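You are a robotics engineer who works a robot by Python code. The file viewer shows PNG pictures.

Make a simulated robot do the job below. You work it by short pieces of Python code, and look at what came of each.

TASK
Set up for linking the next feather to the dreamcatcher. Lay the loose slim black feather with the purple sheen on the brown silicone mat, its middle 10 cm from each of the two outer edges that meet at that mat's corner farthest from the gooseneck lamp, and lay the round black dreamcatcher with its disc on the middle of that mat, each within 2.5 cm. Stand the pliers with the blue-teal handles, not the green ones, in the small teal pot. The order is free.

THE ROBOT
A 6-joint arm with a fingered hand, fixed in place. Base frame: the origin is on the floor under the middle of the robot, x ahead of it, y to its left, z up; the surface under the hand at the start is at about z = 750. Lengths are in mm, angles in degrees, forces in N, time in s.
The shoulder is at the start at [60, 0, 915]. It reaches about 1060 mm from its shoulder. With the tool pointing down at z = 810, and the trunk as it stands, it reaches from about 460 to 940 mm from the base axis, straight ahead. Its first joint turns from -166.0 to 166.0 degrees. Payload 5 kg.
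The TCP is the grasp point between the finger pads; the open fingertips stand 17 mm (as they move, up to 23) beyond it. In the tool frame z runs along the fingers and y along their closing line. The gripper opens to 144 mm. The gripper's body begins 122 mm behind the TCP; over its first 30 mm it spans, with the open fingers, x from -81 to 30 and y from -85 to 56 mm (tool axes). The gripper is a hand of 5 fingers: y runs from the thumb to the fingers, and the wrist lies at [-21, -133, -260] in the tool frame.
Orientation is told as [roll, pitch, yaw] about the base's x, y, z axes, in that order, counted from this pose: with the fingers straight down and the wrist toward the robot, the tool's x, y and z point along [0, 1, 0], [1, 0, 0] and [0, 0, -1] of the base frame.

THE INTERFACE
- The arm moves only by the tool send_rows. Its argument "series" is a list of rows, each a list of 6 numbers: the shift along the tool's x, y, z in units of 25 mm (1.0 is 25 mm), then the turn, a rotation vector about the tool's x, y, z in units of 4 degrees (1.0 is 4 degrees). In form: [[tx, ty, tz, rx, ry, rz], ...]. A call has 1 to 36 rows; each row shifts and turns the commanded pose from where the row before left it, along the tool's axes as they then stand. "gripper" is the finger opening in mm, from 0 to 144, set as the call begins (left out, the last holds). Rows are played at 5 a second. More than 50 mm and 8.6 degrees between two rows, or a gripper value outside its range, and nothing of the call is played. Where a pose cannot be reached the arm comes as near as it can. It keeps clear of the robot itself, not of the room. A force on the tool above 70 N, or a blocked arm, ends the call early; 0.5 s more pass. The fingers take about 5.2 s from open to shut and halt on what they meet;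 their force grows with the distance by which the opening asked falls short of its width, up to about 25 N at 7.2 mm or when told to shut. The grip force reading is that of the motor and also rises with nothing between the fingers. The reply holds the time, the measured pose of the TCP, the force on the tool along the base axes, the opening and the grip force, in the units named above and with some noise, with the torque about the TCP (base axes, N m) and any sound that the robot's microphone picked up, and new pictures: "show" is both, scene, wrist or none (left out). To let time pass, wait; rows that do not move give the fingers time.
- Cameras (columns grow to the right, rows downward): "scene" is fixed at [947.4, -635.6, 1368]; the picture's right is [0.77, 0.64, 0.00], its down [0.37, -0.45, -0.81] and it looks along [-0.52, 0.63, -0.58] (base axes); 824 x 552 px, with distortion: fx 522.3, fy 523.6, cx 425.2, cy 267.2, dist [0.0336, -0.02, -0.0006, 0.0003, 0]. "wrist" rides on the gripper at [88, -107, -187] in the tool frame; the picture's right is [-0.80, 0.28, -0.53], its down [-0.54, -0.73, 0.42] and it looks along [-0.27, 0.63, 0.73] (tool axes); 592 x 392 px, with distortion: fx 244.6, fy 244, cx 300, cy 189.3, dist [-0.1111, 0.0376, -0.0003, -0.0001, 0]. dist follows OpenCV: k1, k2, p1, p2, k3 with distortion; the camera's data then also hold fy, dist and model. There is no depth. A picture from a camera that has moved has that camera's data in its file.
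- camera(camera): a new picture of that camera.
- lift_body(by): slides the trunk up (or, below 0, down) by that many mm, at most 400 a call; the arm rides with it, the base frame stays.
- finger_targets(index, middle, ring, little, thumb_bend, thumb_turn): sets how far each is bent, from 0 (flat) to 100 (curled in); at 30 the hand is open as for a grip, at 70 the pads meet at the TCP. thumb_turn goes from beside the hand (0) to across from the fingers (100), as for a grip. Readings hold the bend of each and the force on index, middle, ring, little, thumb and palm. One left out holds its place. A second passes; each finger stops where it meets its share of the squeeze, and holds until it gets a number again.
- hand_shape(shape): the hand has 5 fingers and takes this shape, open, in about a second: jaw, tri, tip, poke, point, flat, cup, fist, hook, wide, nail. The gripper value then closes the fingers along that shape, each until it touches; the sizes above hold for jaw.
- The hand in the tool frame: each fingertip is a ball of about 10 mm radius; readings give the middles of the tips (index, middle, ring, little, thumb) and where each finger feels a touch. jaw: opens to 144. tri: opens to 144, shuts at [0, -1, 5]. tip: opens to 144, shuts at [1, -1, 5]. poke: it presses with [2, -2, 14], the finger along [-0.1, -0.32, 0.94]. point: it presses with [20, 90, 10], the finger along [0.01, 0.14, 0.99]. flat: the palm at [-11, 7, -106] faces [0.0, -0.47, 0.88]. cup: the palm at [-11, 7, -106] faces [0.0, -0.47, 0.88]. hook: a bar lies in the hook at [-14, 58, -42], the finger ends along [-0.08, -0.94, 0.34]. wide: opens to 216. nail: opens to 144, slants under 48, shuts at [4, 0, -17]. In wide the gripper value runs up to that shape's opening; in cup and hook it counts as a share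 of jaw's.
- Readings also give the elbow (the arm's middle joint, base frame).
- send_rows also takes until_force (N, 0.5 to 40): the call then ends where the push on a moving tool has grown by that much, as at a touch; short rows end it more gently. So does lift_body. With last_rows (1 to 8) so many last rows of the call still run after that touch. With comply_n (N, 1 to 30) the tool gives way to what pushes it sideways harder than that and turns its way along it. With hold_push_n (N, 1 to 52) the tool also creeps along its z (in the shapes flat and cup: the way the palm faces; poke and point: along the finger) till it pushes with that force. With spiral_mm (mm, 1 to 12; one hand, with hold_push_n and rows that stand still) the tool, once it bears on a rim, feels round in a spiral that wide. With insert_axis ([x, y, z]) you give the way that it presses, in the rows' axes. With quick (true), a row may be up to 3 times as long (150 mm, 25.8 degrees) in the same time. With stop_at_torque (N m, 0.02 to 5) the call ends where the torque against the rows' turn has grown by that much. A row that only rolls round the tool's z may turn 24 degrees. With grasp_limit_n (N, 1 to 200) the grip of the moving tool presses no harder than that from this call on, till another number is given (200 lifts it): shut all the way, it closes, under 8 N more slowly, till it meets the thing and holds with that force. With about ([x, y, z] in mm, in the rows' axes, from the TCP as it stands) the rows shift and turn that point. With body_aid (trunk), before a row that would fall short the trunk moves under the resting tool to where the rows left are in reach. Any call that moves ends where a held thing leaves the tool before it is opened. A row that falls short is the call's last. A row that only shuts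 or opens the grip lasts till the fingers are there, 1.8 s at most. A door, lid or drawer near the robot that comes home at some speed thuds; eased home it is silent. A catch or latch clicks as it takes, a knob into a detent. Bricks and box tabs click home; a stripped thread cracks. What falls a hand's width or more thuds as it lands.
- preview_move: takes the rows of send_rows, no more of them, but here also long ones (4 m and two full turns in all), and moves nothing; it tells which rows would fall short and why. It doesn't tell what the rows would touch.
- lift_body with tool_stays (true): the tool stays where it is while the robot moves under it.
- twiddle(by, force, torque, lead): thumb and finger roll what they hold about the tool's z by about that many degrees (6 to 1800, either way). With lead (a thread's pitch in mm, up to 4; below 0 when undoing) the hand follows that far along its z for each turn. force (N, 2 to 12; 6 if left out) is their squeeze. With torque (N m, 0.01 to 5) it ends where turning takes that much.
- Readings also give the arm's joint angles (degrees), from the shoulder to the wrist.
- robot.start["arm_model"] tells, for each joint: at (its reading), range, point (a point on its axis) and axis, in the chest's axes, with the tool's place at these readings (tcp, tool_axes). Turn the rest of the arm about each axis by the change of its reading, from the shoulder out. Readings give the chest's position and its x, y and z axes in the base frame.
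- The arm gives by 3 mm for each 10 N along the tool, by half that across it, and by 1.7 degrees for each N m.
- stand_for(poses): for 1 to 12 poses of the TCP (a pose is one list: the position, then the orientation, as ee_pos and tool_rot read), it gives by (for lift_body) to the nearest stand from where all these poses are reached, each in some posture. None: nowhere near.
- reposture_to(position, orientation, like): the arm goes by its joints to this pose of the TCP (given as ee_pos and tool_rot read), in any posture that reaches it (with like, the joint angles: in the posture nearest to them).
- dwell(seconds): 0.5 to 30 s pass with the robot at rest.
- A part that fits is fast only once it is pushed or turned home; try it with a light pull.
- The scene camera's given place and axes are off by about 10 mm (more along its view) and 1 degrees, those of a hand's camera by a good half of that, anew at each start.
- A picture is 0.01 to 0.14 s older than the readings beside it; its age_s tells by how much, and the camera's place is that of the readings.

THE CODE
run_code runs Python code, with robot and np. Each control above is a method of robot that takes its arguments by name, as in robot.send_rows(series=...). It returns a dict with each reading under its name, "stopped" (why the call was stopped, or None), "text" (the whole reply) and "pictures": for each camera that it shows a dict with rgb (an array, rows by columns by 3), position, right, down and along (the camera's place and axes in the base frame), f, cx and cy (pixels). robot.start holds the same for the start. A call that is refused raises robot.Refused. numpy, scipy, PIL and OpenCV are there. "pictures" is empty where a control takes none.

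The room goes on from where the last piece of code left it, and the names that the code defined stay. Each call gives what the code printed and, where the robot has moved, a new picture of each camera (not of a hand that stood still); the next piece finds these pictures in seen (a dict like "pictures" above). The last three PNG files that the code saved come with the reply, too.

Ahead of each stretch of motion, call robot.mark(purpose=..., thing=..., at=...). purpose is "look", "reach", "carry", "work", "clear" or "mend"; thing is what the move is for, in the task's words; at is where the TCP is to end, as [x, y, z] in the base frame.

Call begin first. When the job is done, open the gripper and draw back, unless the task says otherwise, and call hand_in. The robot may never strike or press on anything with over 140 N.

Request:
begin()

```text
The code runs in /workdir/runs/start0.
clock: 0.0
ee_pos: [471.7, 121.1, 1024.9]
tool_rot: [0.1, 0.0, 0.1]
wrist_force: [0.2, 0.4, 0.7]
ft_torque: [-0.01, 0.02, 0.03]
finger_gap: 143.7
grip_force: 0.0
shape: jaw
bend: [30.0, 30.0, 30.0, 30.0, 30.0, 97.0]
finger forces: [0.0, 0.1, 0.1, 0.0, 0.0, 0.1]
fingertips: [[9.0, 80.8, 5.5], [-16.1, 82.7, 6.3], [-39.7, 83.1, 0.4], [-61.3, 79.5, -26.4], [-0.8, -83.0, 3.0]]
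joint angles: [-19.4, -25.2, 0.0, 115.9, -31.6, 64.1, 6.6]
elbow: [-48.2, -41.0, 1249.0]
trunk travel left (down, up): [-324.0, 266.0]
chest position: [0.7, 1.2, 914.7]
chest axes: [[1.0, 0.0004, -0.0002], [-0.0004, 1.0, -0.0006], [0.0002, 0.0006, 1.0]]
at 0 s; pictures: scene, wrist
```

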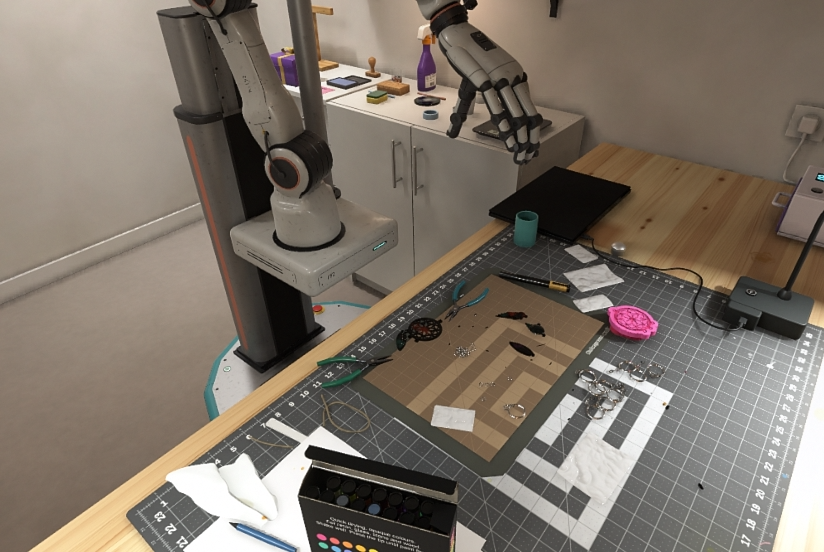

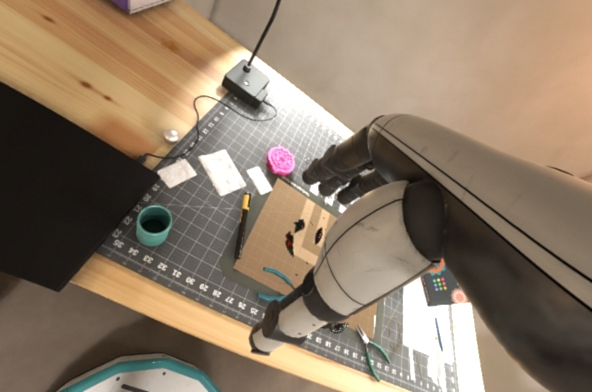

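```python
import cv2, json
from PIL import Image
print(robot.start.keys())
for k,v in robot.start.items():
    if k not in('pictures','text'): print(k, v)
P=robot.start['pictures']
for c in P:
    print(c,{k:v for k,v in P[c].items() if k!='rgb'})
sc=P['scene']['rgb']
def crop(img,x0,y0,x1,y1,s,name):
    im=Image.fromarray(img[y0:y1,x0:x1]).resize(((x1-x0)*s,(y1-y0)*s),Image.BICUBIC); im.save(name)
crop(sc,380,260,580,390,6,'a.png')
crop(sc,300,190,680,490,3,'b.png')
crop(P['wrist']['rgb'],200,160,400,390,5,'c.png')
```

```text
dict_keys(['stopped', 'text', 'clock', 'ee_pos', 'tool_rot', 'wrist_force', 'ft_torque', 'finger_gap', 'grip_force', 'shape', 'bend', 'finger forces', 'fingertips', 'joint angles', 'elbow', 'trunk travel left (down, up)', 'chest position', 'chest axes', 'pictures', 'arm_model'])
stopped None
clock 0.0
ee_pos [471.7, 121.1, 1024.9]
tool_rot [0.1, 0.0, 0.1]
wrist_force [0.2, 0.4, 0.7]
ft_torque [-0.01, 0.02, 0.03]
finger_gap 143.7
grip_force 0.0
shape jaw
bend [30.0, 30.0, 30.0, 30.0, 30.0, 97.0]
finger forces [0.0, 0.1, 0.1, 0.0, 0.0, 0.1]
fingertips [[9.0, 80.8, 5.5], [-16.1, 82.7, 6.3], [-39.7, 83.1, 0.4], [-61.3, 79.5, -26.4], [-0.8, -83.0, 3.0]]
joint angles [-19.4, -25.2, 0.0, 115.9, -31.6, 64.1, 6.6]
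elbow [-48.2, -41.0, 1249.0]
trunk travel left (down, up) [-324.0, 266.0]
chest position [0.7, 1.2, 914.7]
chest axes [[1.0, 0.0004, -0.0002], [-0.0004, 1.0, -0.0006], [0.0002, 0.0006, 1.0]]
arm_model {'at': [-19.44, -25.25, 0.0, 115.94, -31.58, 64.14, 6.62], 'range': [[-164.0, 164.0], [-84.0, 118.0], [0.0, 0.0], [2.0, 147.0], [-164.0, 164.0], [-164.0, 164.0], [-172.0, 172.0]], 'point': [[59.9, -0.4, -171.4], [59.9, -0.5, 0.3], [17.2, -15.6, 96.2], [-49.1, -39.1, 336.8], [75.2, 4.7, 374.4], [338.2, 97.6, 371.2], [380.3, 97.6, 315.3]], 'axis': [[0.0002, 0.0006, -1.0], [-0.3329, 0.943, 0.0005], [0.0, 0.0, 0.0], [-0.3329, 0.943, 0.0005], [0.9429, 0.3328, -0.0118], [0.221, 0.8606, -0.4589], [0.6019, 0.0008, -0.7986]], 'slides': [False, False, False, False, False, False, False], 'tcp': [471.5, 119.1, 111.0], 'tool_axes': [[-0.0005, 1.0, 0.0006], [1.0, 0.0005, 0.0001], [0.0001, 0.0006, -1.0]]}
scene {'position': array([ 947.4, -635.6, 1368. ]), 'right': array([0.7723, 0.6353, 0.    ]), 'down': array([ 0.3695, -0.4491, -0.8135]), 'along': array([-0.5168,  0.6283, -0.5816]), 'f': 522.3, 'cx': 425.2, 'cy': 267.2, 'fy': 523.6, 'dist': array([ 0.0336, -0.02  , -0.0006,  0.0003,  0.    ]), 'model': 'radial', 'age_s': 0.035}
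wrist {'position': array([ 365. ,  207.4, 1212.4]), 'right': array([ 0.2856, -0.7947,  0.5356]), 'down': array([-0.725 , -0.5446, -0.4216]), 'along': array([ 0.6268, -0.2679, -0.7317]), 'f': 244.6, 'cx': 300.0, 'cy': 189.3, 'fy': 244.0, 'dist': array([-1.111e-01,  3.760e-02, -3.000e-04, -1.000e-04,  0.000e+00]), 'model': 'radial', 'age_s': 0.016}
at 0 s; pictures: a.png, b.png, c.png
```

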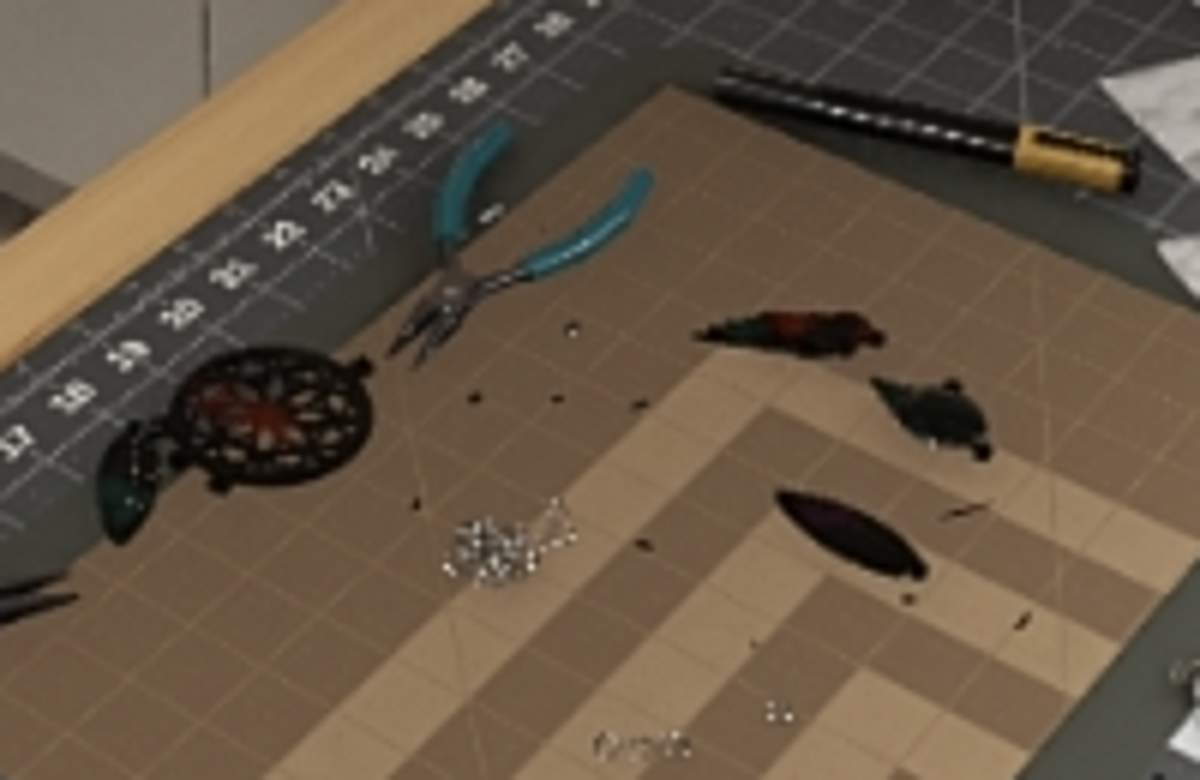

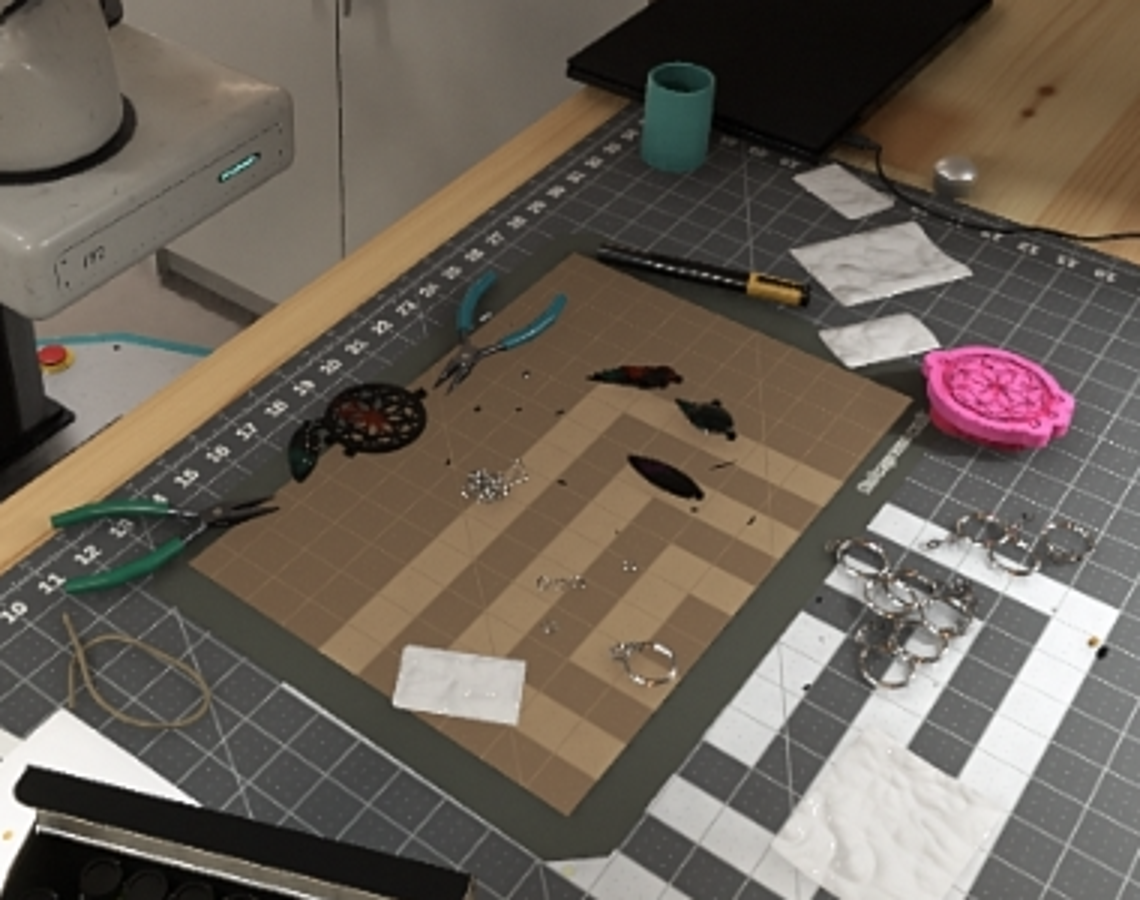

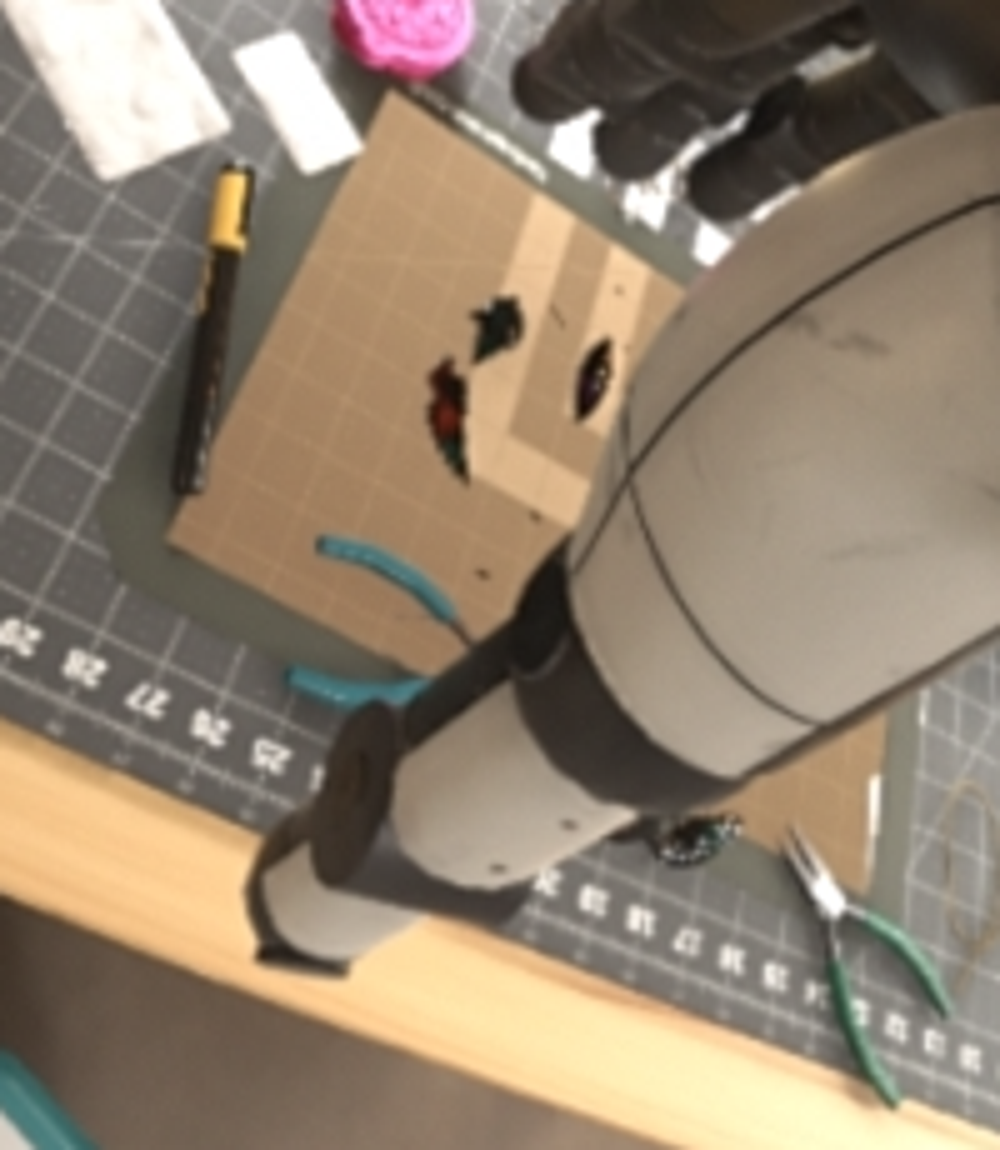

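```python
from scipy.spatial.transform import Rotation as Rot
def KD(c):
    return np.array([[c['f'],0,c['cx']],[0,c['fy'],c['cy']],[0,0,1.]]), np.array(c['dist'],float)
def Rc(c): return np.array([c['right'],c['down'],c['along']],float)
def ray(c,uv):
    K,D=KD(c); p=cv2.undistortPointsIter(np.array(uv,float).reshape(-1,1,2),K,D,None,None,(3,100,1e-9)).reshape(-1,2)
    d=np.c_[p,np.ones(len(p))]@Rc(c); return d/np.linalg.norm(d,axis=1)[:,None]
def onz(c,uv,z=750):
    d=ray(c,uv); o=np.array(c['position']); return o+d*((z-o[2])/d[:,2])[:,None]
def proj(c,X):
    X=np.array(X,float).reshape(-1,3); q=(X-np.array(c['position']))@Rc(c).T
    K,D=KD(c); x=q[:,0]/q[:,2]; y=q[:,1]/q[:,2]; r2=x*x+y*y
    k=1+D[0]*r2+D[1]*r2*r2+D[4]*r2**3
    xd=x*k+2*D[2]*x*y+D[3]*(r2+2*x*x); yd=y*k+D[2]*(r2+2*y*y)+2*D[3]*x*y
    o=np.c_[K[0,0]*xd+K[0,2],K[1,1]*yd+K[1,2]]; o[q[:,2]<=1]=-1e4
    return o
def ortho(c,x0,x1,y0,y1,s,z=750,name=None,img=None,grid=50,gain=1.0):
    # picture: columns = +x, rows = -y
    xs=np.arange(x0,x1,1/s); ys=np.arange(y1,y0,-1/s)
    X,Y=np.meshgrid(xs,ys); uv=proj(c,np.c_[X.ravel(),Y.ravel(),np.full(X.size,z)]).astype(np.float32)
    im=c['rgb'] if img is None else img
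    o=cv2.remap(im.astype(np.float32),uv[:,0].reshape(X.shape),uv[:,1].reshape(X.shape),cv2.INTER_CUBIC)
    o=np.clip(255*(np.clip(o,0,255)/255)**(1/gain),0,255).astype(np.uint8).copy()
    if grid:
        for x in range(int(np.ceil(x0/grid)*grid),int(x1),grid):
            cv2.putText(o,str(x),(int((x-x0)*s)+2,12),0,0.4,(255,255,0),1)
            for y in range(int(np.ceil(y0/grid)*grid),int(y1),grid):
                cv2.drawMarker(o,(int((x-x0)*s),int((y1-y)*s)),(255,255,0),cv2.MARKER_CROSS,7,1)
        for y in range(int(np.ceil(y0/grid)*grid),int(y1),grid):
            cv2.putText(o,str(y),(2,int((y1-y)*s)-2),0,0.4,(255,255,0),1)
    if name: Image.fromarray(o).save(name)
    return o
def avgcam(name,n=8):
    cs=[robot.camera(camera=name)['pictures'][name] for _ in range(n)]
    c=dict(cs[-1]); c['rgb']=np.clip(np.mean([k['rgb'].astype(float) for k in cs],0)+.5,0,255).astype(np.uint8)
    for k in('position','right','down','along'): c[k]=np.mean([q[k] for q in cs],0)
    return c
S0=avgcam('scene'); W0=avgcam('wrist')
ortho(S0,250,850,-400,350,1.6,name='a.png',gain=1.3)
ortho(W0,250,850,-400,350,1.6,name='b.png')
r=robot.camera(camera='scene'); print(r['text'])
```

```text
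taken
at 0 s; pictures: a.png, b.png
```

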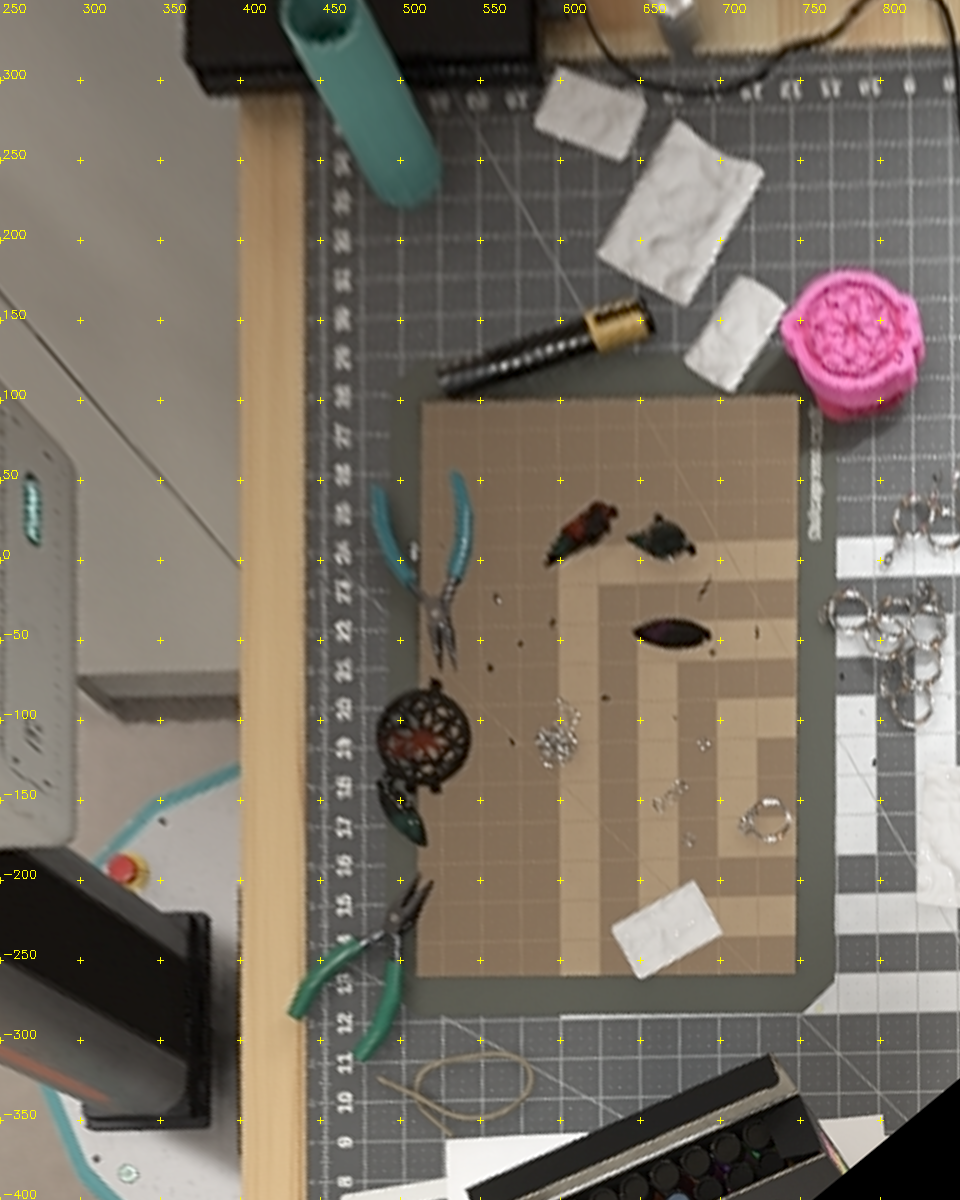

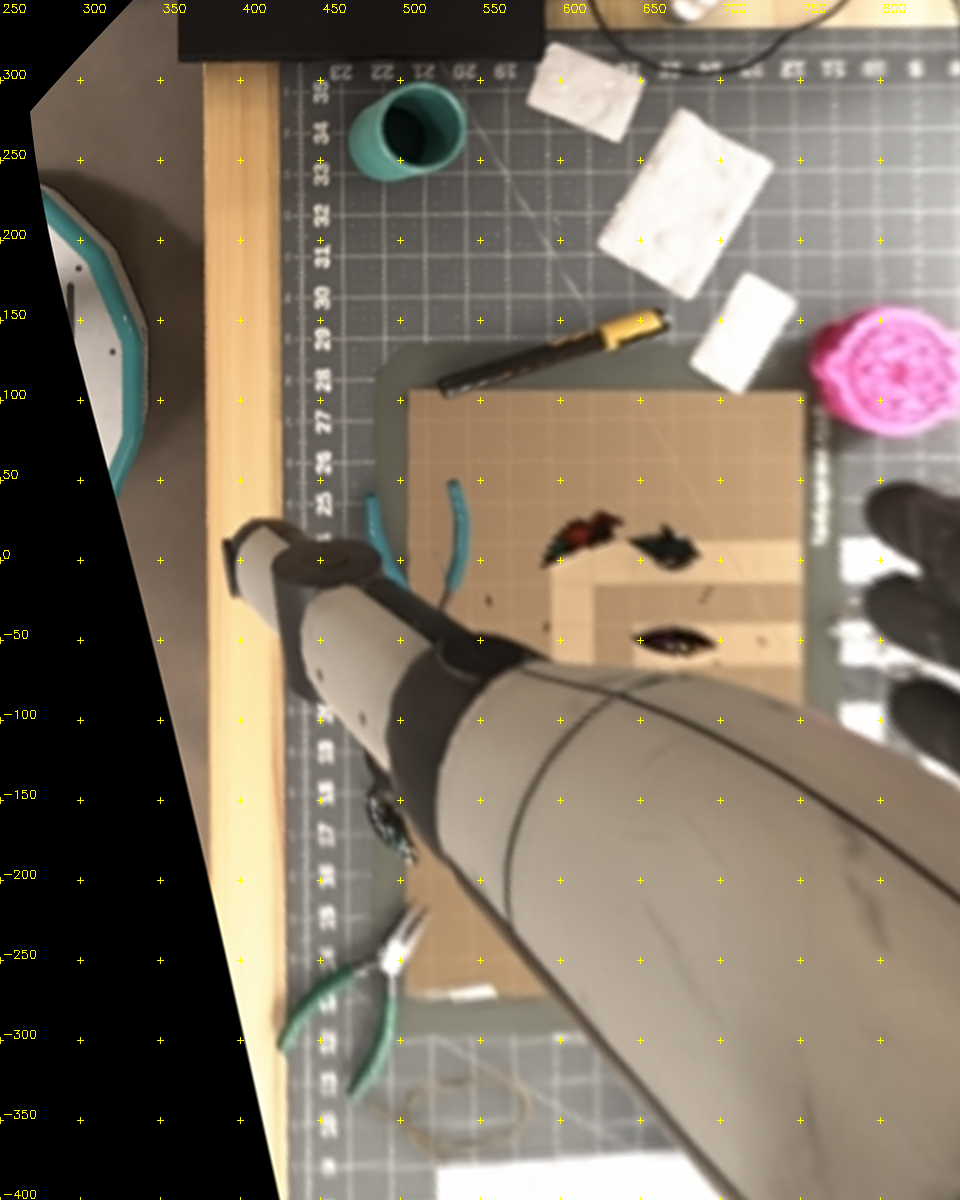

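```python
from scipy.optimize import least_squares
R0=np.array([[0,1,0],[1,0,0],[0,0,-1.]]).T
def Rof(rpy): return Rot.from_euler('xyz',rpy,degrees=True).as_matrix()@R0
def rpyof(R): return Rot.from_matrix(R@R0.T).as_euler('xyz',degrees=True)
def corr(c,d):
    # d: shift (camera axes, mm), turn (camera axes, deg)
    R=Rc(c); U,_,Vt=np.linalg.svd(R); R=U@Vt
    o=dict(c); o['position']=np.array(c['position'])+np.array(d[:3])@R
    Rn=Rot.from_rotvec(np.radians(d[3:6])).as_matrix()@R
    o['right'],o['down'],o['along']=Rn; return o
par=np.zeros(13); par[12]=752
def C(c,p=None):
    p=par if p is None else p
    return corr(c,p[:6] if c['f']>400 else p[6:12])
def match(ca,cb,box=(420,900,-380,330),step=30,half=22,srch=10,thr=0.75,s=1.5,blur=1.5):
    x0,x1,y0,y1=box; z=par[12]; A=C(ca);B=C(cb)
    def prep(c):
        g=cv2.cvtColor(ortho(c,x0,x1,y0,y1,s,z,grid=0),cv2.COLOR_RGB2GRAY).astype(np.float32)
        v=g>0; g=np.log(g+15); return cv2.GaussianBlur(g,(0,0),blur*s)-cv2.GaussianBlur(g,(0,0),7*s),v
    a,va=prep(A); b,vb=prep(B); h=int(half*s); r=int(srch*s); out=[]
    for i in range(h+r,a.shape[0]-h-r,int(step*s)):
        for j in range(h+r,a.shape[1]-h-r,int(step*s)):
            if va[i-h:i+h+1,j-h:j+h+1].mean()<.995 or vb[i-h-r:i+h+r+1,j-h-r:j+h+r+1].mean()<.995: continue
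            t=a[i-h:i+h+1,j-h:j+h+1]
            gy,gx=np.gradient(t); ev=np.linalg.eigvalsh([[np.mean(gx*gx),np.mean(gx*gy)],[np.mean(gx*gy),np.mean(gy*gy)]])
            if ev[0]<0.15*ev[1]: continue
            m=cv2.matchTemplate(b[i-h-r:i+h+r+1,j-h-r:j+h+r+1],t,cv2.TM_CCOEFF_NORMED)
            _,mx,_,(u,v)=cv2.minMaxLoc(m)
            if mx<thr or u in(0,2*r) or v in(0,2*r): continue
            du=(m[v,u-1]-m[v,u+1])/(2*(m[v,u-1]-2*mx+m[v,u+1])); dv=(m[v-1,u]-m[v+1,u])/(2*(m[v-1,u]-2*mx+m[v+1,u]))
            Pa=[x0+j/s,y1-i/s,z]; Pb=[x0+(j+u+du-r)/s,y1-(i+v+dv-r)/s,z]
            out.append(np.r_[proj(A,Pa)[0],proj(B,Pb)[0]])
    return np.array(out).reshape(-1,4)
# hand-picked pairs (ortho px at 1.6 px/mm)
pa=np.array([[422,402],[798,396],[416,975],[599,257],[686,304],[764,174],[535,121],[622,160],[733,392],[705,588],[553,622],[757,632]])
pb=np.array([[409,390],[803,391],[405,995],[597,243],[689,299],[774,165],[527,101],[619,142],[739,394],[707,595],[547,626],[762,641]])
f=lambda p:np.c_[250+p[:,0]/1.6,350-p[:,1]/1.6,np.full(len(p),750)]
pairs=[(S0,W0,np.c_[proj(S0,f(pa)),proj(W0,f(pb))])]
sig=np.r_[6,6,12,.6,.6,.6,3.5,3.5,5,.35,.35,.35,3.]; pri=np.zeros(13); pri[12]=752
extra=[]
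def solve():
    global par
    def res(p):
        o=[(p-pri)/sig]
        for a,b,m in pairs:
            if len(m): o.append(((onz(C(a,p),m[:,:2],p[12])-onz(C(b,p),m[:,2:],p[12]))[:,:2]/0.8).ravel())
        for e in extra: o.append(e(p))
        o=np.concatenate(o); n=13
        o[n:]=np.sign(o[n:])*np.sqrt(2*np.log1p(o[n:]**2/2))
        return o
    s=least_squares(res,par,x_scale=sig); par=s.x
    print('par',par.round(2),'med res',np.median(abs(s.fun[13:])).round(2),len(s.fun))
    print('sd ',np.sqrt(np.diag(np.linalg.inv(s.jac.T@s.jac))).round(2))
solve()
for it in range(2):
    pairs=[(S0,W0,match(S0,W0,step=20))]; solve()
ortho(C(S0),400,800,-320,300,2,par[12],name='a.png',gain=1.3)
ortho(C(W0),400,800,-320,300,2,par[12],name='b.png')
ortho(C(S0),460,720,-200,70,4,par[12]+2,name='c.png',gain=1.6,grid=20)
print(robot.stand_for(poses=[[665,-48,740,0,0,90],[665,-48,740,0,0,-90],[580,-190,740,0,0,0],[505,-115,750,0,0,-10],[505,25,760,-30,0,8],[490,245,850,60,0,-20]])['text'])
```

```text
par [-2.4000e-01  2.3000e+00 -1.0970e+01 -9.2000e-01  1.9000e-01 -6.0000e-01
 -2.6500e+00  1.2800e+00  3.1900e+00 -2.0000e-02  3.5000e-01 -1.4000e-01
  7.5435e+02] med res 0.85 37
sd  [4.75 3.78 9.13 0.16 0.24 0.23 3.15 3.27 4.36 0.21 0.28 0.23 2.67]
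par [ 1.1700e+00  1.7000e+00  4.6600e+00 -1.0200e+00  1.2000e-01 -4.9000e-01
 -3.5600e+00  3.2500e+00  9.9500e+00 -1.4000e-01  7.0000e-02 -1.6000e-01
  7.5755e+02] med res 0.71 395
sd  [4.46 3.07 8.48 0.04 0.2  0.14 3.09 3.19 4.26 0.14 0.14 0.18 2.59]
par [ 1.470e+00  1.470e+00  5.390e+00 -1.010e+00  1.300e-01 -5.100e-01
 -3.510e+00  3.370e+00  1.014e+01 -1.400e-01  9.000e-02 -1.900e-01
  7.576e+02] med res 0.75 403
sd  [4.46 3.07 8.48 0.04 0.2  0.14 3.09 3.19 4.26 0.14 0.14 0.18 2.59]
by: None
at 0 s; pictures: scene, wrist, a.png, b.png, c.png
```

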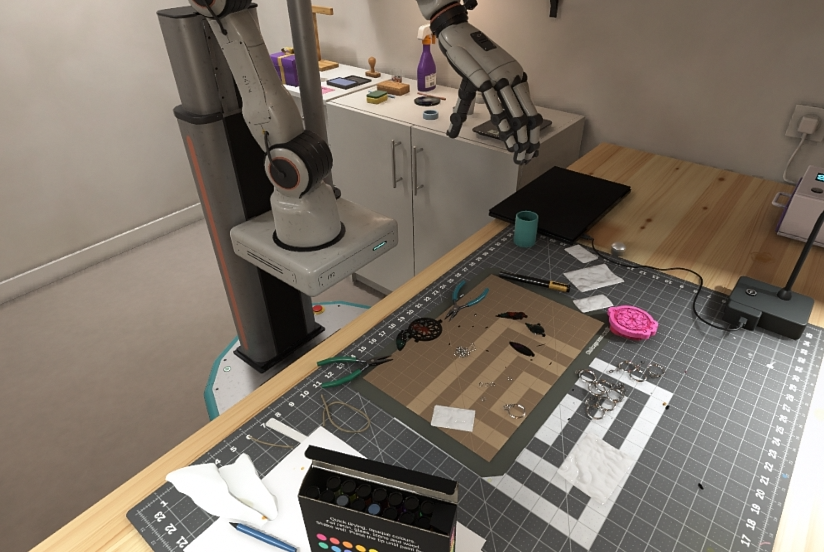

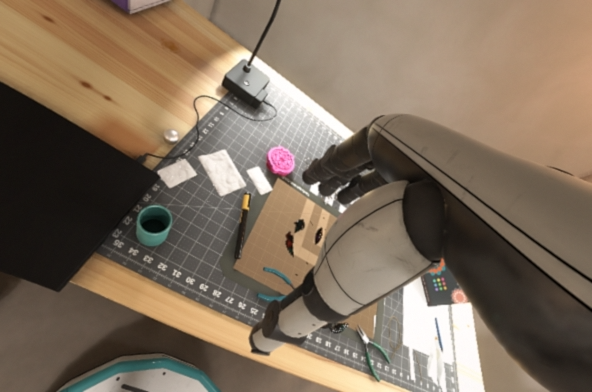

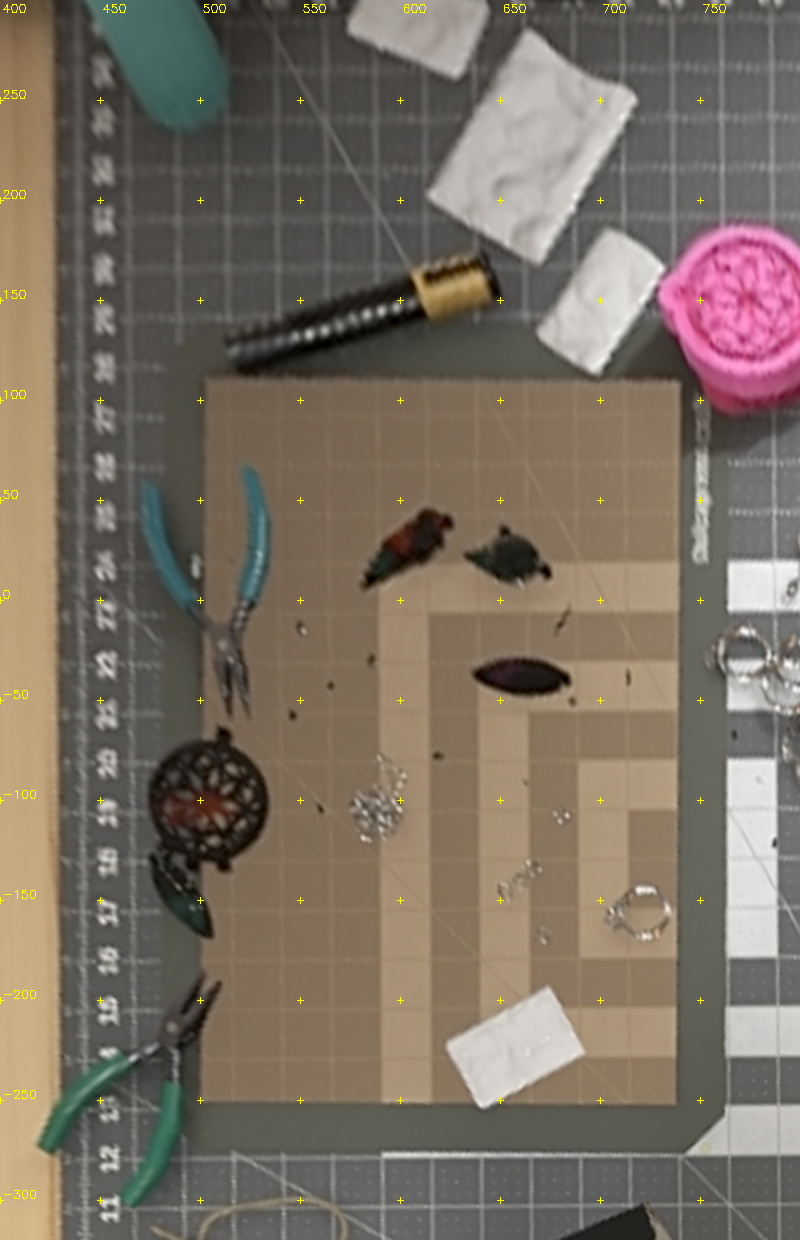

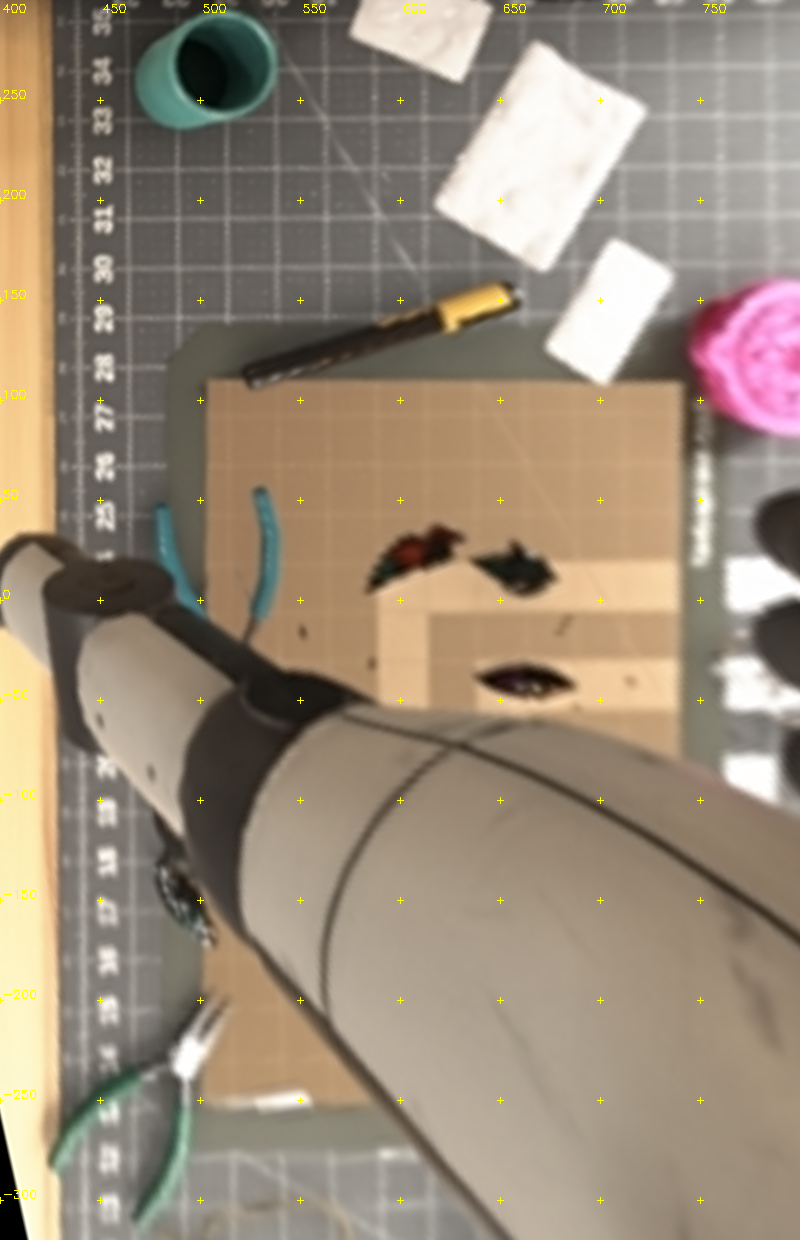

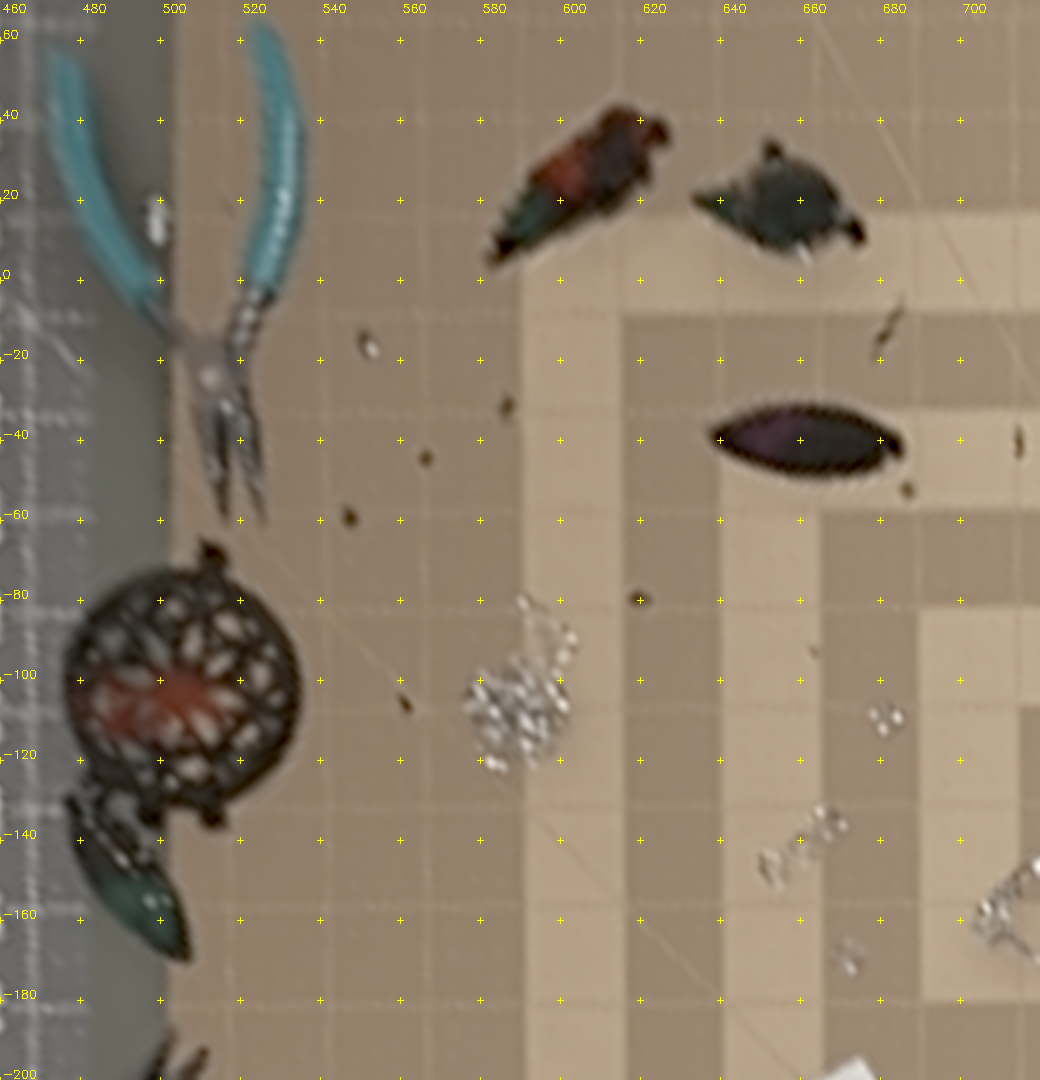

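```python
np.set_printoptions(suppress=True,linewidth=160)
AM=robot.start['arm_model']; q0=np.array(AM['at']); JI=[0,1,3,4,5,6]
lo=np.array(AM['range'])[JI,0]; hi=np.array(AM['range'])[JI,1]
def fk(q6,cz=914.7,pts=False):
    R=np.eye(3); t=np.zeros(3); PP=[]
    for k,j in enumerate(JI):
        a=np.array(AM['axis'][j]); p=np.array(AM['point'][j]); PP.append(R@p+t+[0.7,1.2,cz])
        Rj=Rot.from_rotvec(a/np.linalg.norm(a)*np.radians(q6[k]-q0[j])).as_matrix()
        t=t+R@(p-Rj@p); R=R@Rj
    o=(R@np.array(AM['tcp'])+t+[0.7,1.2,cz], R@np.array(AM['tool_axes']).T)
    return o+(np.array(PP),) if pts else o
def ik(p,R,qi=None,cz=914.7):
    qi=q0[JI] if qi is None else qi
    def r(q):
        a,b=fk(q,cz); return np.r_[a-p,300*Rot.from_matrix(b@R.T).as_rotvec()]
    s=least_squares(r,np.clip(qi,lo+.01,hi-.01),bounds=(lo,hi)); return s.x,np.linalg.norm(s.fun)
for ps in [[661,-40,745,0,0,90],[661,-40,745,0,0,-90],[580,-178,745,0,0,45],[580,-178,745,0,0,0],[505,-103,750,0,0,-10],[505,-103,750,0,0,10],[621,-70,750,0,0,10],[505,25,760,0,0,8],[505,25,760,-30,0,8],[505,25,760,-45,0,8],[490,255,860,60,0,-20],[490,255,860,60,0,0],[490,255,860,60,0,-40],[490,255,930,60,0,-20],[490,255,860,90,0,0],[490,255,860,45,0,0]]:
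    q,e=ik(np.array(ps[:3]),Rof(ps[3:])); print(ps,q.round(0),round(e,1),robot.stand_for(poses=[ps])['text'])
```

```text
[661, -40, 745, 0, 0, 90] [  16.   41.   76.    9.   93. -146.] 0.0 by: 0.0
[661, -40, 745, 0, 0, -90] [ -9.  32.  91. -63.  82.  94.] 0.0 by: 0.0
[580, -178, 745, 0, 0, 45] [  33.   23.  104.   29.   64. -124.] 0.0 by: 0.0
[580, -178, 745, 0, 0, 0] [ 27.  11. 122.  45.  24. -77.] 0.0 by: 0.0
[505, -103, 750, 0, 0, -10] [ 18.  -5. 140.  27.  11. -39.] 0.0 by: 0.0
[505, -103, 750, 0, 0, 10] [ 25.  -2. 136.  50.  28. -91.] 0.0 by: 0.0
[621, -70, 750, 0, 0, 10] [ 15.  12. 119.  41.  23. -71.] 0.0 by: 0.0
[505, 25, 760, 0, 0, 8] [  3.  -8. 141.  28.  14. -43.] 0.0 by: 0.0
[505, 25, 760, -30, 0, 8] [-21.  -4. 142. -88.  38.  59.] 0.0 by: 0.0
[505, 25, 760, -45, 0, 8] [ -31.    4.  140. -100.   58.   60.] 0.0 by: 0.0
[490, 255, 860, 60, 0, -20] [-17. -11. 147. -31. -25. 106.] 43.9 by: None
[490, 255, 860, 60, 0, 0] [ -4.  -4. 146.  98.  52. -84.] 0.0 by: 0.0
[490, 255, 860, 60, 0, -40] [-44. -11. 147.  83. -42.  31.] 43.6 by: None
[490, 255, 930, 60, 0, -20] [-19. -24. 147. 120.  14. -62.] 22.0 by: None
[490, 255, 860, 90, 0, 0] [   1.   22.  146.   95.   99. -110.] 0.0 by: 0.0
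[490, 255, 860, 45, 0, 0] [-11. -12. 143.  86.  31. -63.] 0.0 by: 0.0
at 0 s; pictures: scene, wrist
```

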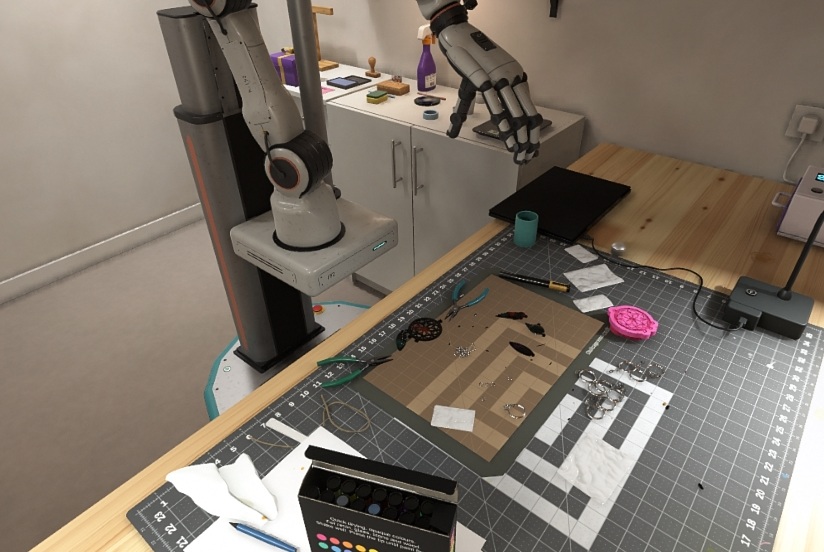

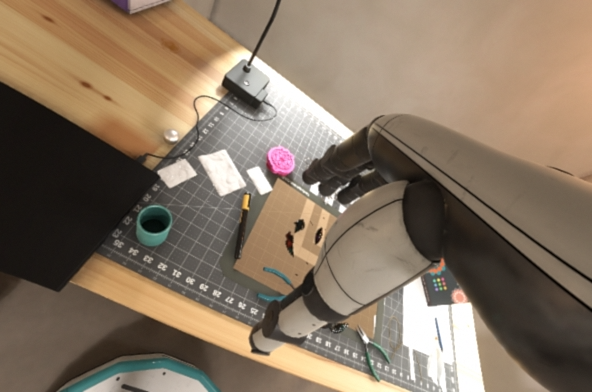

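```python
from scipy.interpolate import PchipInterpolator
last=robot.start
def pose(r=None):
    r=last if r is None else r
    return np.array(r['ee_pos'],float),Rof(r['tool_rot'])
def brief(r):
    for k in('stopped','clock','ee_pos','tool_rot','wrist_force','ft_torque','finger_gap','grip_force','bend','finger forces','fingertips','joint angles'): print(k,r.get(k),end=' | ')
    ex=[k for k in r if k not in robot.start]
    print({k:r[k] for k in ex})
def path(wps,v=38,w=7.0,start=None,nmin=2):
    # smooth way through waypoints [(p,R)], eased at both ends
    p0,Ra=pose() if start is None else start
    ps=np.array([p0]+[np.array(a,float) for a,b in wps]); Rs=[Ra]+[b for a,b in wps]
    rv=np.array([Rot.from_matrix(R@Ra.T).as_rotvec() for R in Rs])
    d=[max(np.linalg.norm(ps[i+1]-ps[i])/v,np.degrees(Rot.from_matrix(Rs[i+1]@Rs[i].T).magnitude())/w,1e-3) for i in range(len(ps)-1)]
    t=np.r_[0,np.cumsum(d)]; F=PchipInterpolator(t,np.c_[ps,rv])
    tt=np.linspace(0,t[-1],400); Y=F(tt); RR=Rot.from_rotvec(Y[:,3:])
    c=np.r_[0,np.cumsum(np.maximum(np.linalg.norm(np.diff(Y[:,:3],axis=0),axis=1)/v,np.degrees((RR[1:]*RR[:-1].inv()).magnitude())/w)+1e-9)]
    n=nmin
    while True:
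        sp=np.minimum(1,np.minimum(np.arange(1,n+1),np.arange(n,0,-1))/2.5)
        if sp.sum()>=c[-1]: break
        n+=1
    Y=F(np.interp(np.cumsum(sp)/sp.sum()*c[-1],c,tt))
    return [(y[:3],Rot.from_rotvec(y[3:]).as_matrix()@Ra) for y in Y]
def rows(pl,start=None):
    p,R=pose() if start is None else start; o=[]
    for a,b in pl:
        o.append([float(x) for x in np.r_[R.T@(a-p)/25,np.degrees(Rot.from_matrix(R.T@b).as_rotvec())/4]]); p,R=a,b
    return o
def jcheck(pl,q=None,cz=None,show=True):
    q=np.array(last['joint angles'])[JI] if q is None else q; cz=last['chest position'][2] if cz is None else cz
    Q=[q];E=[]
    for a,b in pl:
        q,e=ik(a,b,q,cz); Q.append(q);E.append(e)
    Q=np.array(Q)
    if show: print('n',len(pl),'maxerr',round(max(E),1),'maxstep',abs(np.diff(Q,axis=0)).max(0).round(0),'min',Q.min(0).round(0),'max',Q.max(0).round(0),'end',q.round(0))
    return Q,max(E)
LOG=[]
def send(series,**kw):
    global last
    last=robot.send_rows(series=series,**kw); LOG.append(last); brief(last); return last
def go(wps,v=38,w=7.0,nmin=2,**kw): return send(rows(path(wps,v,w,nmin=nmin)),**kw)
wp=[([664,-41,850],Rof([0,0,88]))]
Q,e=jcheck(path(wp)); print(robot.preview_move(series=rows(path(wp)))['text'])
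if e<1:
    robot.mark(purpose='reach',thing='slim black feather with the purple sheen',at=[665,-41,750])
    last=robot.hand_shape(shape='nail'); brief(last)
    go(wp,gripper=68)
    W1=avgcam('wrist'); S1=avgcam('scene'); r1=last
```

```text
n 15 maxerr 0.0 maxstep [ 5.  6.  7. 10.  6. 16.] min [ -19.  -25.   69.  -32.   55. -143.] max [ 16.  36. 117.  18. 104.   7.] end [  16.   36.   69.    3.  104. -143.]
every row is in reach
fingertips at the last pose, as now bent (base frame): [[658.0, 38.0, 846.0], [683.0, 38.0, 845.0], [706.0, 39.0, 851.0], [728.0, 35.0, 877.0], [661.0, -126.0, 849.0]]
stopped None | clock 0.9 | ee_pos [471.8, 121.3, 1024.8] | tool_rot [0.0, 0.0, 0.0] | wrist_force [-0.4, 1.1, 0.9] | ft_torque [-0.03, -0.01, 0.0] | finger_gap 140.1 | grip_force 0.1 | bend [32.0, 90.0, 94.0, 92.0, 31.0, 97.0] | finger forces [0.0, 0.0, 0.0, 0.0, 0.0, 0.0] | fingertips [[1.0, 76.5, 5.9], [-13.1, -4.2, -60.8], [-36.9, -10.4, -76.5], [-52.3, -13.1, -79.2], [-0.8, -83.0, 3.0]] | joint angles [-19.6, -25.2, 0.0, 115.9, -31.8, 64.2, 6.9] | {}
stopped None | clock 4.5 | ee_pos [665.8, -41.2, 850.8] | tool_rot [0.2, -0.2, 88.0] | wrist_force [0.1, -0.3, -0.9] | ft_torque [0.02, -0.01, 0.02] | finger_gap 69.1 | grip_force 0.0 | bend [52.0, 93.0, 95.0, 96.0, 48.0, 100.0] | finger forces [0.0, 0.1, 0.0, 0.0, 0.0, 0.0] | fingertips [[0.0, 44.4, 2.2], [-13.2, -5.1, -67.2], [-34.4, -10.0, -77.8], [-52.1, -11.1, -87.0], [-1.5, -43.5, -0.2]] | joint angles [15.8, 35.9, 0.0, 69.0, 3.2, 104.5, -142.6] | {"joints allow a turn about the tool's z of": [80.0, -20.0]}
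at 4 s; pictures: scene, wrist
```

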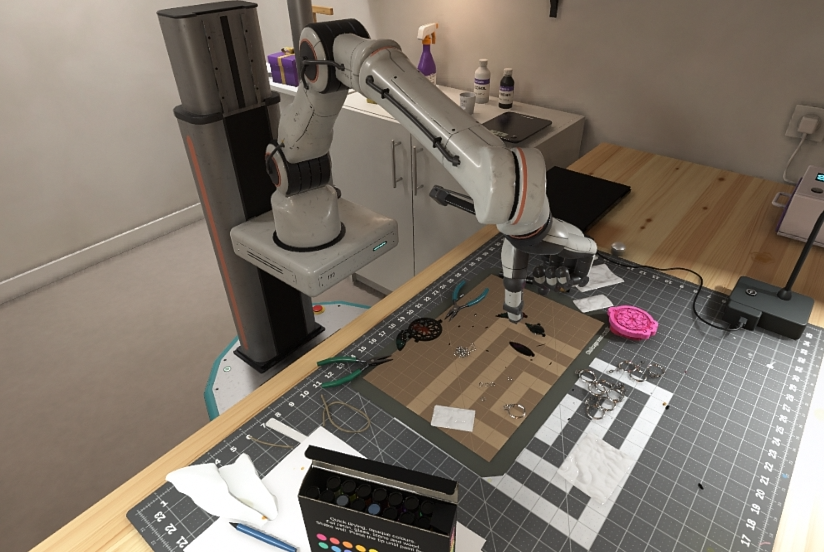

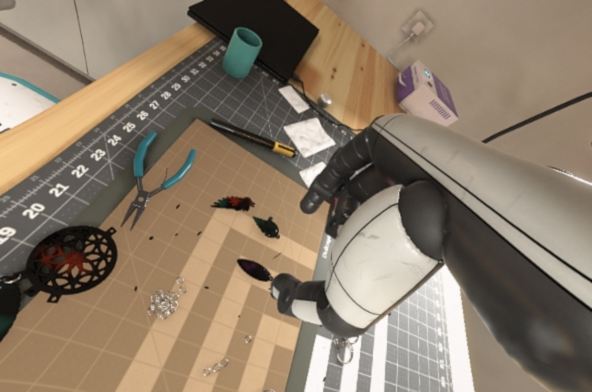

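```python
# keep only flat places (no things) for matching
OBJ=[(465,545,-70,75),(465,545,-180,-60),(410,520,-310,-180),(570,690,-5,55),(630,692,-55,-25),(500,665,100,185),(565,745,105,330),(725,830,80,195),(440,545,225,340),(745,900,-110,70),(695,745,-180,-135),(615,700,-262,-185),(565,610,-130,-70),(530,900,-400,-295),(300,430,-400,400),(800,900,-230,-110),(300,900,310,400)]
def flat(a,m,mg=8):
    if not len(m): return m
    X=onz(C(a),m[:,:2],par[12]); k=np.ones(len(m),bool)
    for x0,x1,y0,y1 in OBJ: k&=~((X[:,0]>x0-mg)&(X[:,0]<x1+mg)&(X[:,1]>y0-mg)&(X[:,1]<y1+mg))
    return m[k]
sig[12]=8
def recal(prs,it=2):
    global pairs
    for i in range(it):
        pairs=[(a,b,flat(a,match(a,b,step=12,half=17,thr=0.72))) for a,b in prs]; print([len(p[2]) for p in pairs]); solve()
recal([(S0,W0),(S0,W1),(W0,W1)],3)
ortho(C(S0),400,800,-320,300,2,par[12],name='a.png',gain=1.3)
ortho(C(W1),400,800,-320,300,2,par[12],name='b.png')
ortho(C(W1),460,720,-200,70,4,par[12]+2,name='c.png',gain=1.4,grid=20)
```

```text
[244, 64, 54]
par [ -2.22  -3.16 -16.22  -1.03   0.32  -0.33  -7.67   4.4   -9.43  -0.34   0.11  -0.02 756.97] med res 0.22 737
sd  [3.27 2.72 2.67 0.02 0.19 0.13 1.98 1.64 2.52 0.13 0.11 0.17 3.27]
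[234, 83, 55]
par [ -3.02  -3.23 -15.53  -1.03   0.27  -0.33  -7.42   4.42  -9.14  -0.33   0.14  -0.04 756.93] med res 0.21 757
sd  [3.22 2.72 2.59 0.03 0.19 0.13 1.98 1.63 2.48 0.12 0.11 0.17 3.25]
[234, 84, 55]
par [ -3.    -3.27 -15.49  -1.02   0.27  -0.33  -7.42   4.42  -9.09  -0.34   0.14  -0.04 756.97] med res 0.21 759
sd  [3.22 2.72 2.59 0.02 0.19 0.13 1.98 1.63 2.47 0.12 0.11 0.17 3.25]
at 4 s; pictures: a.png, b.png, c.png
```

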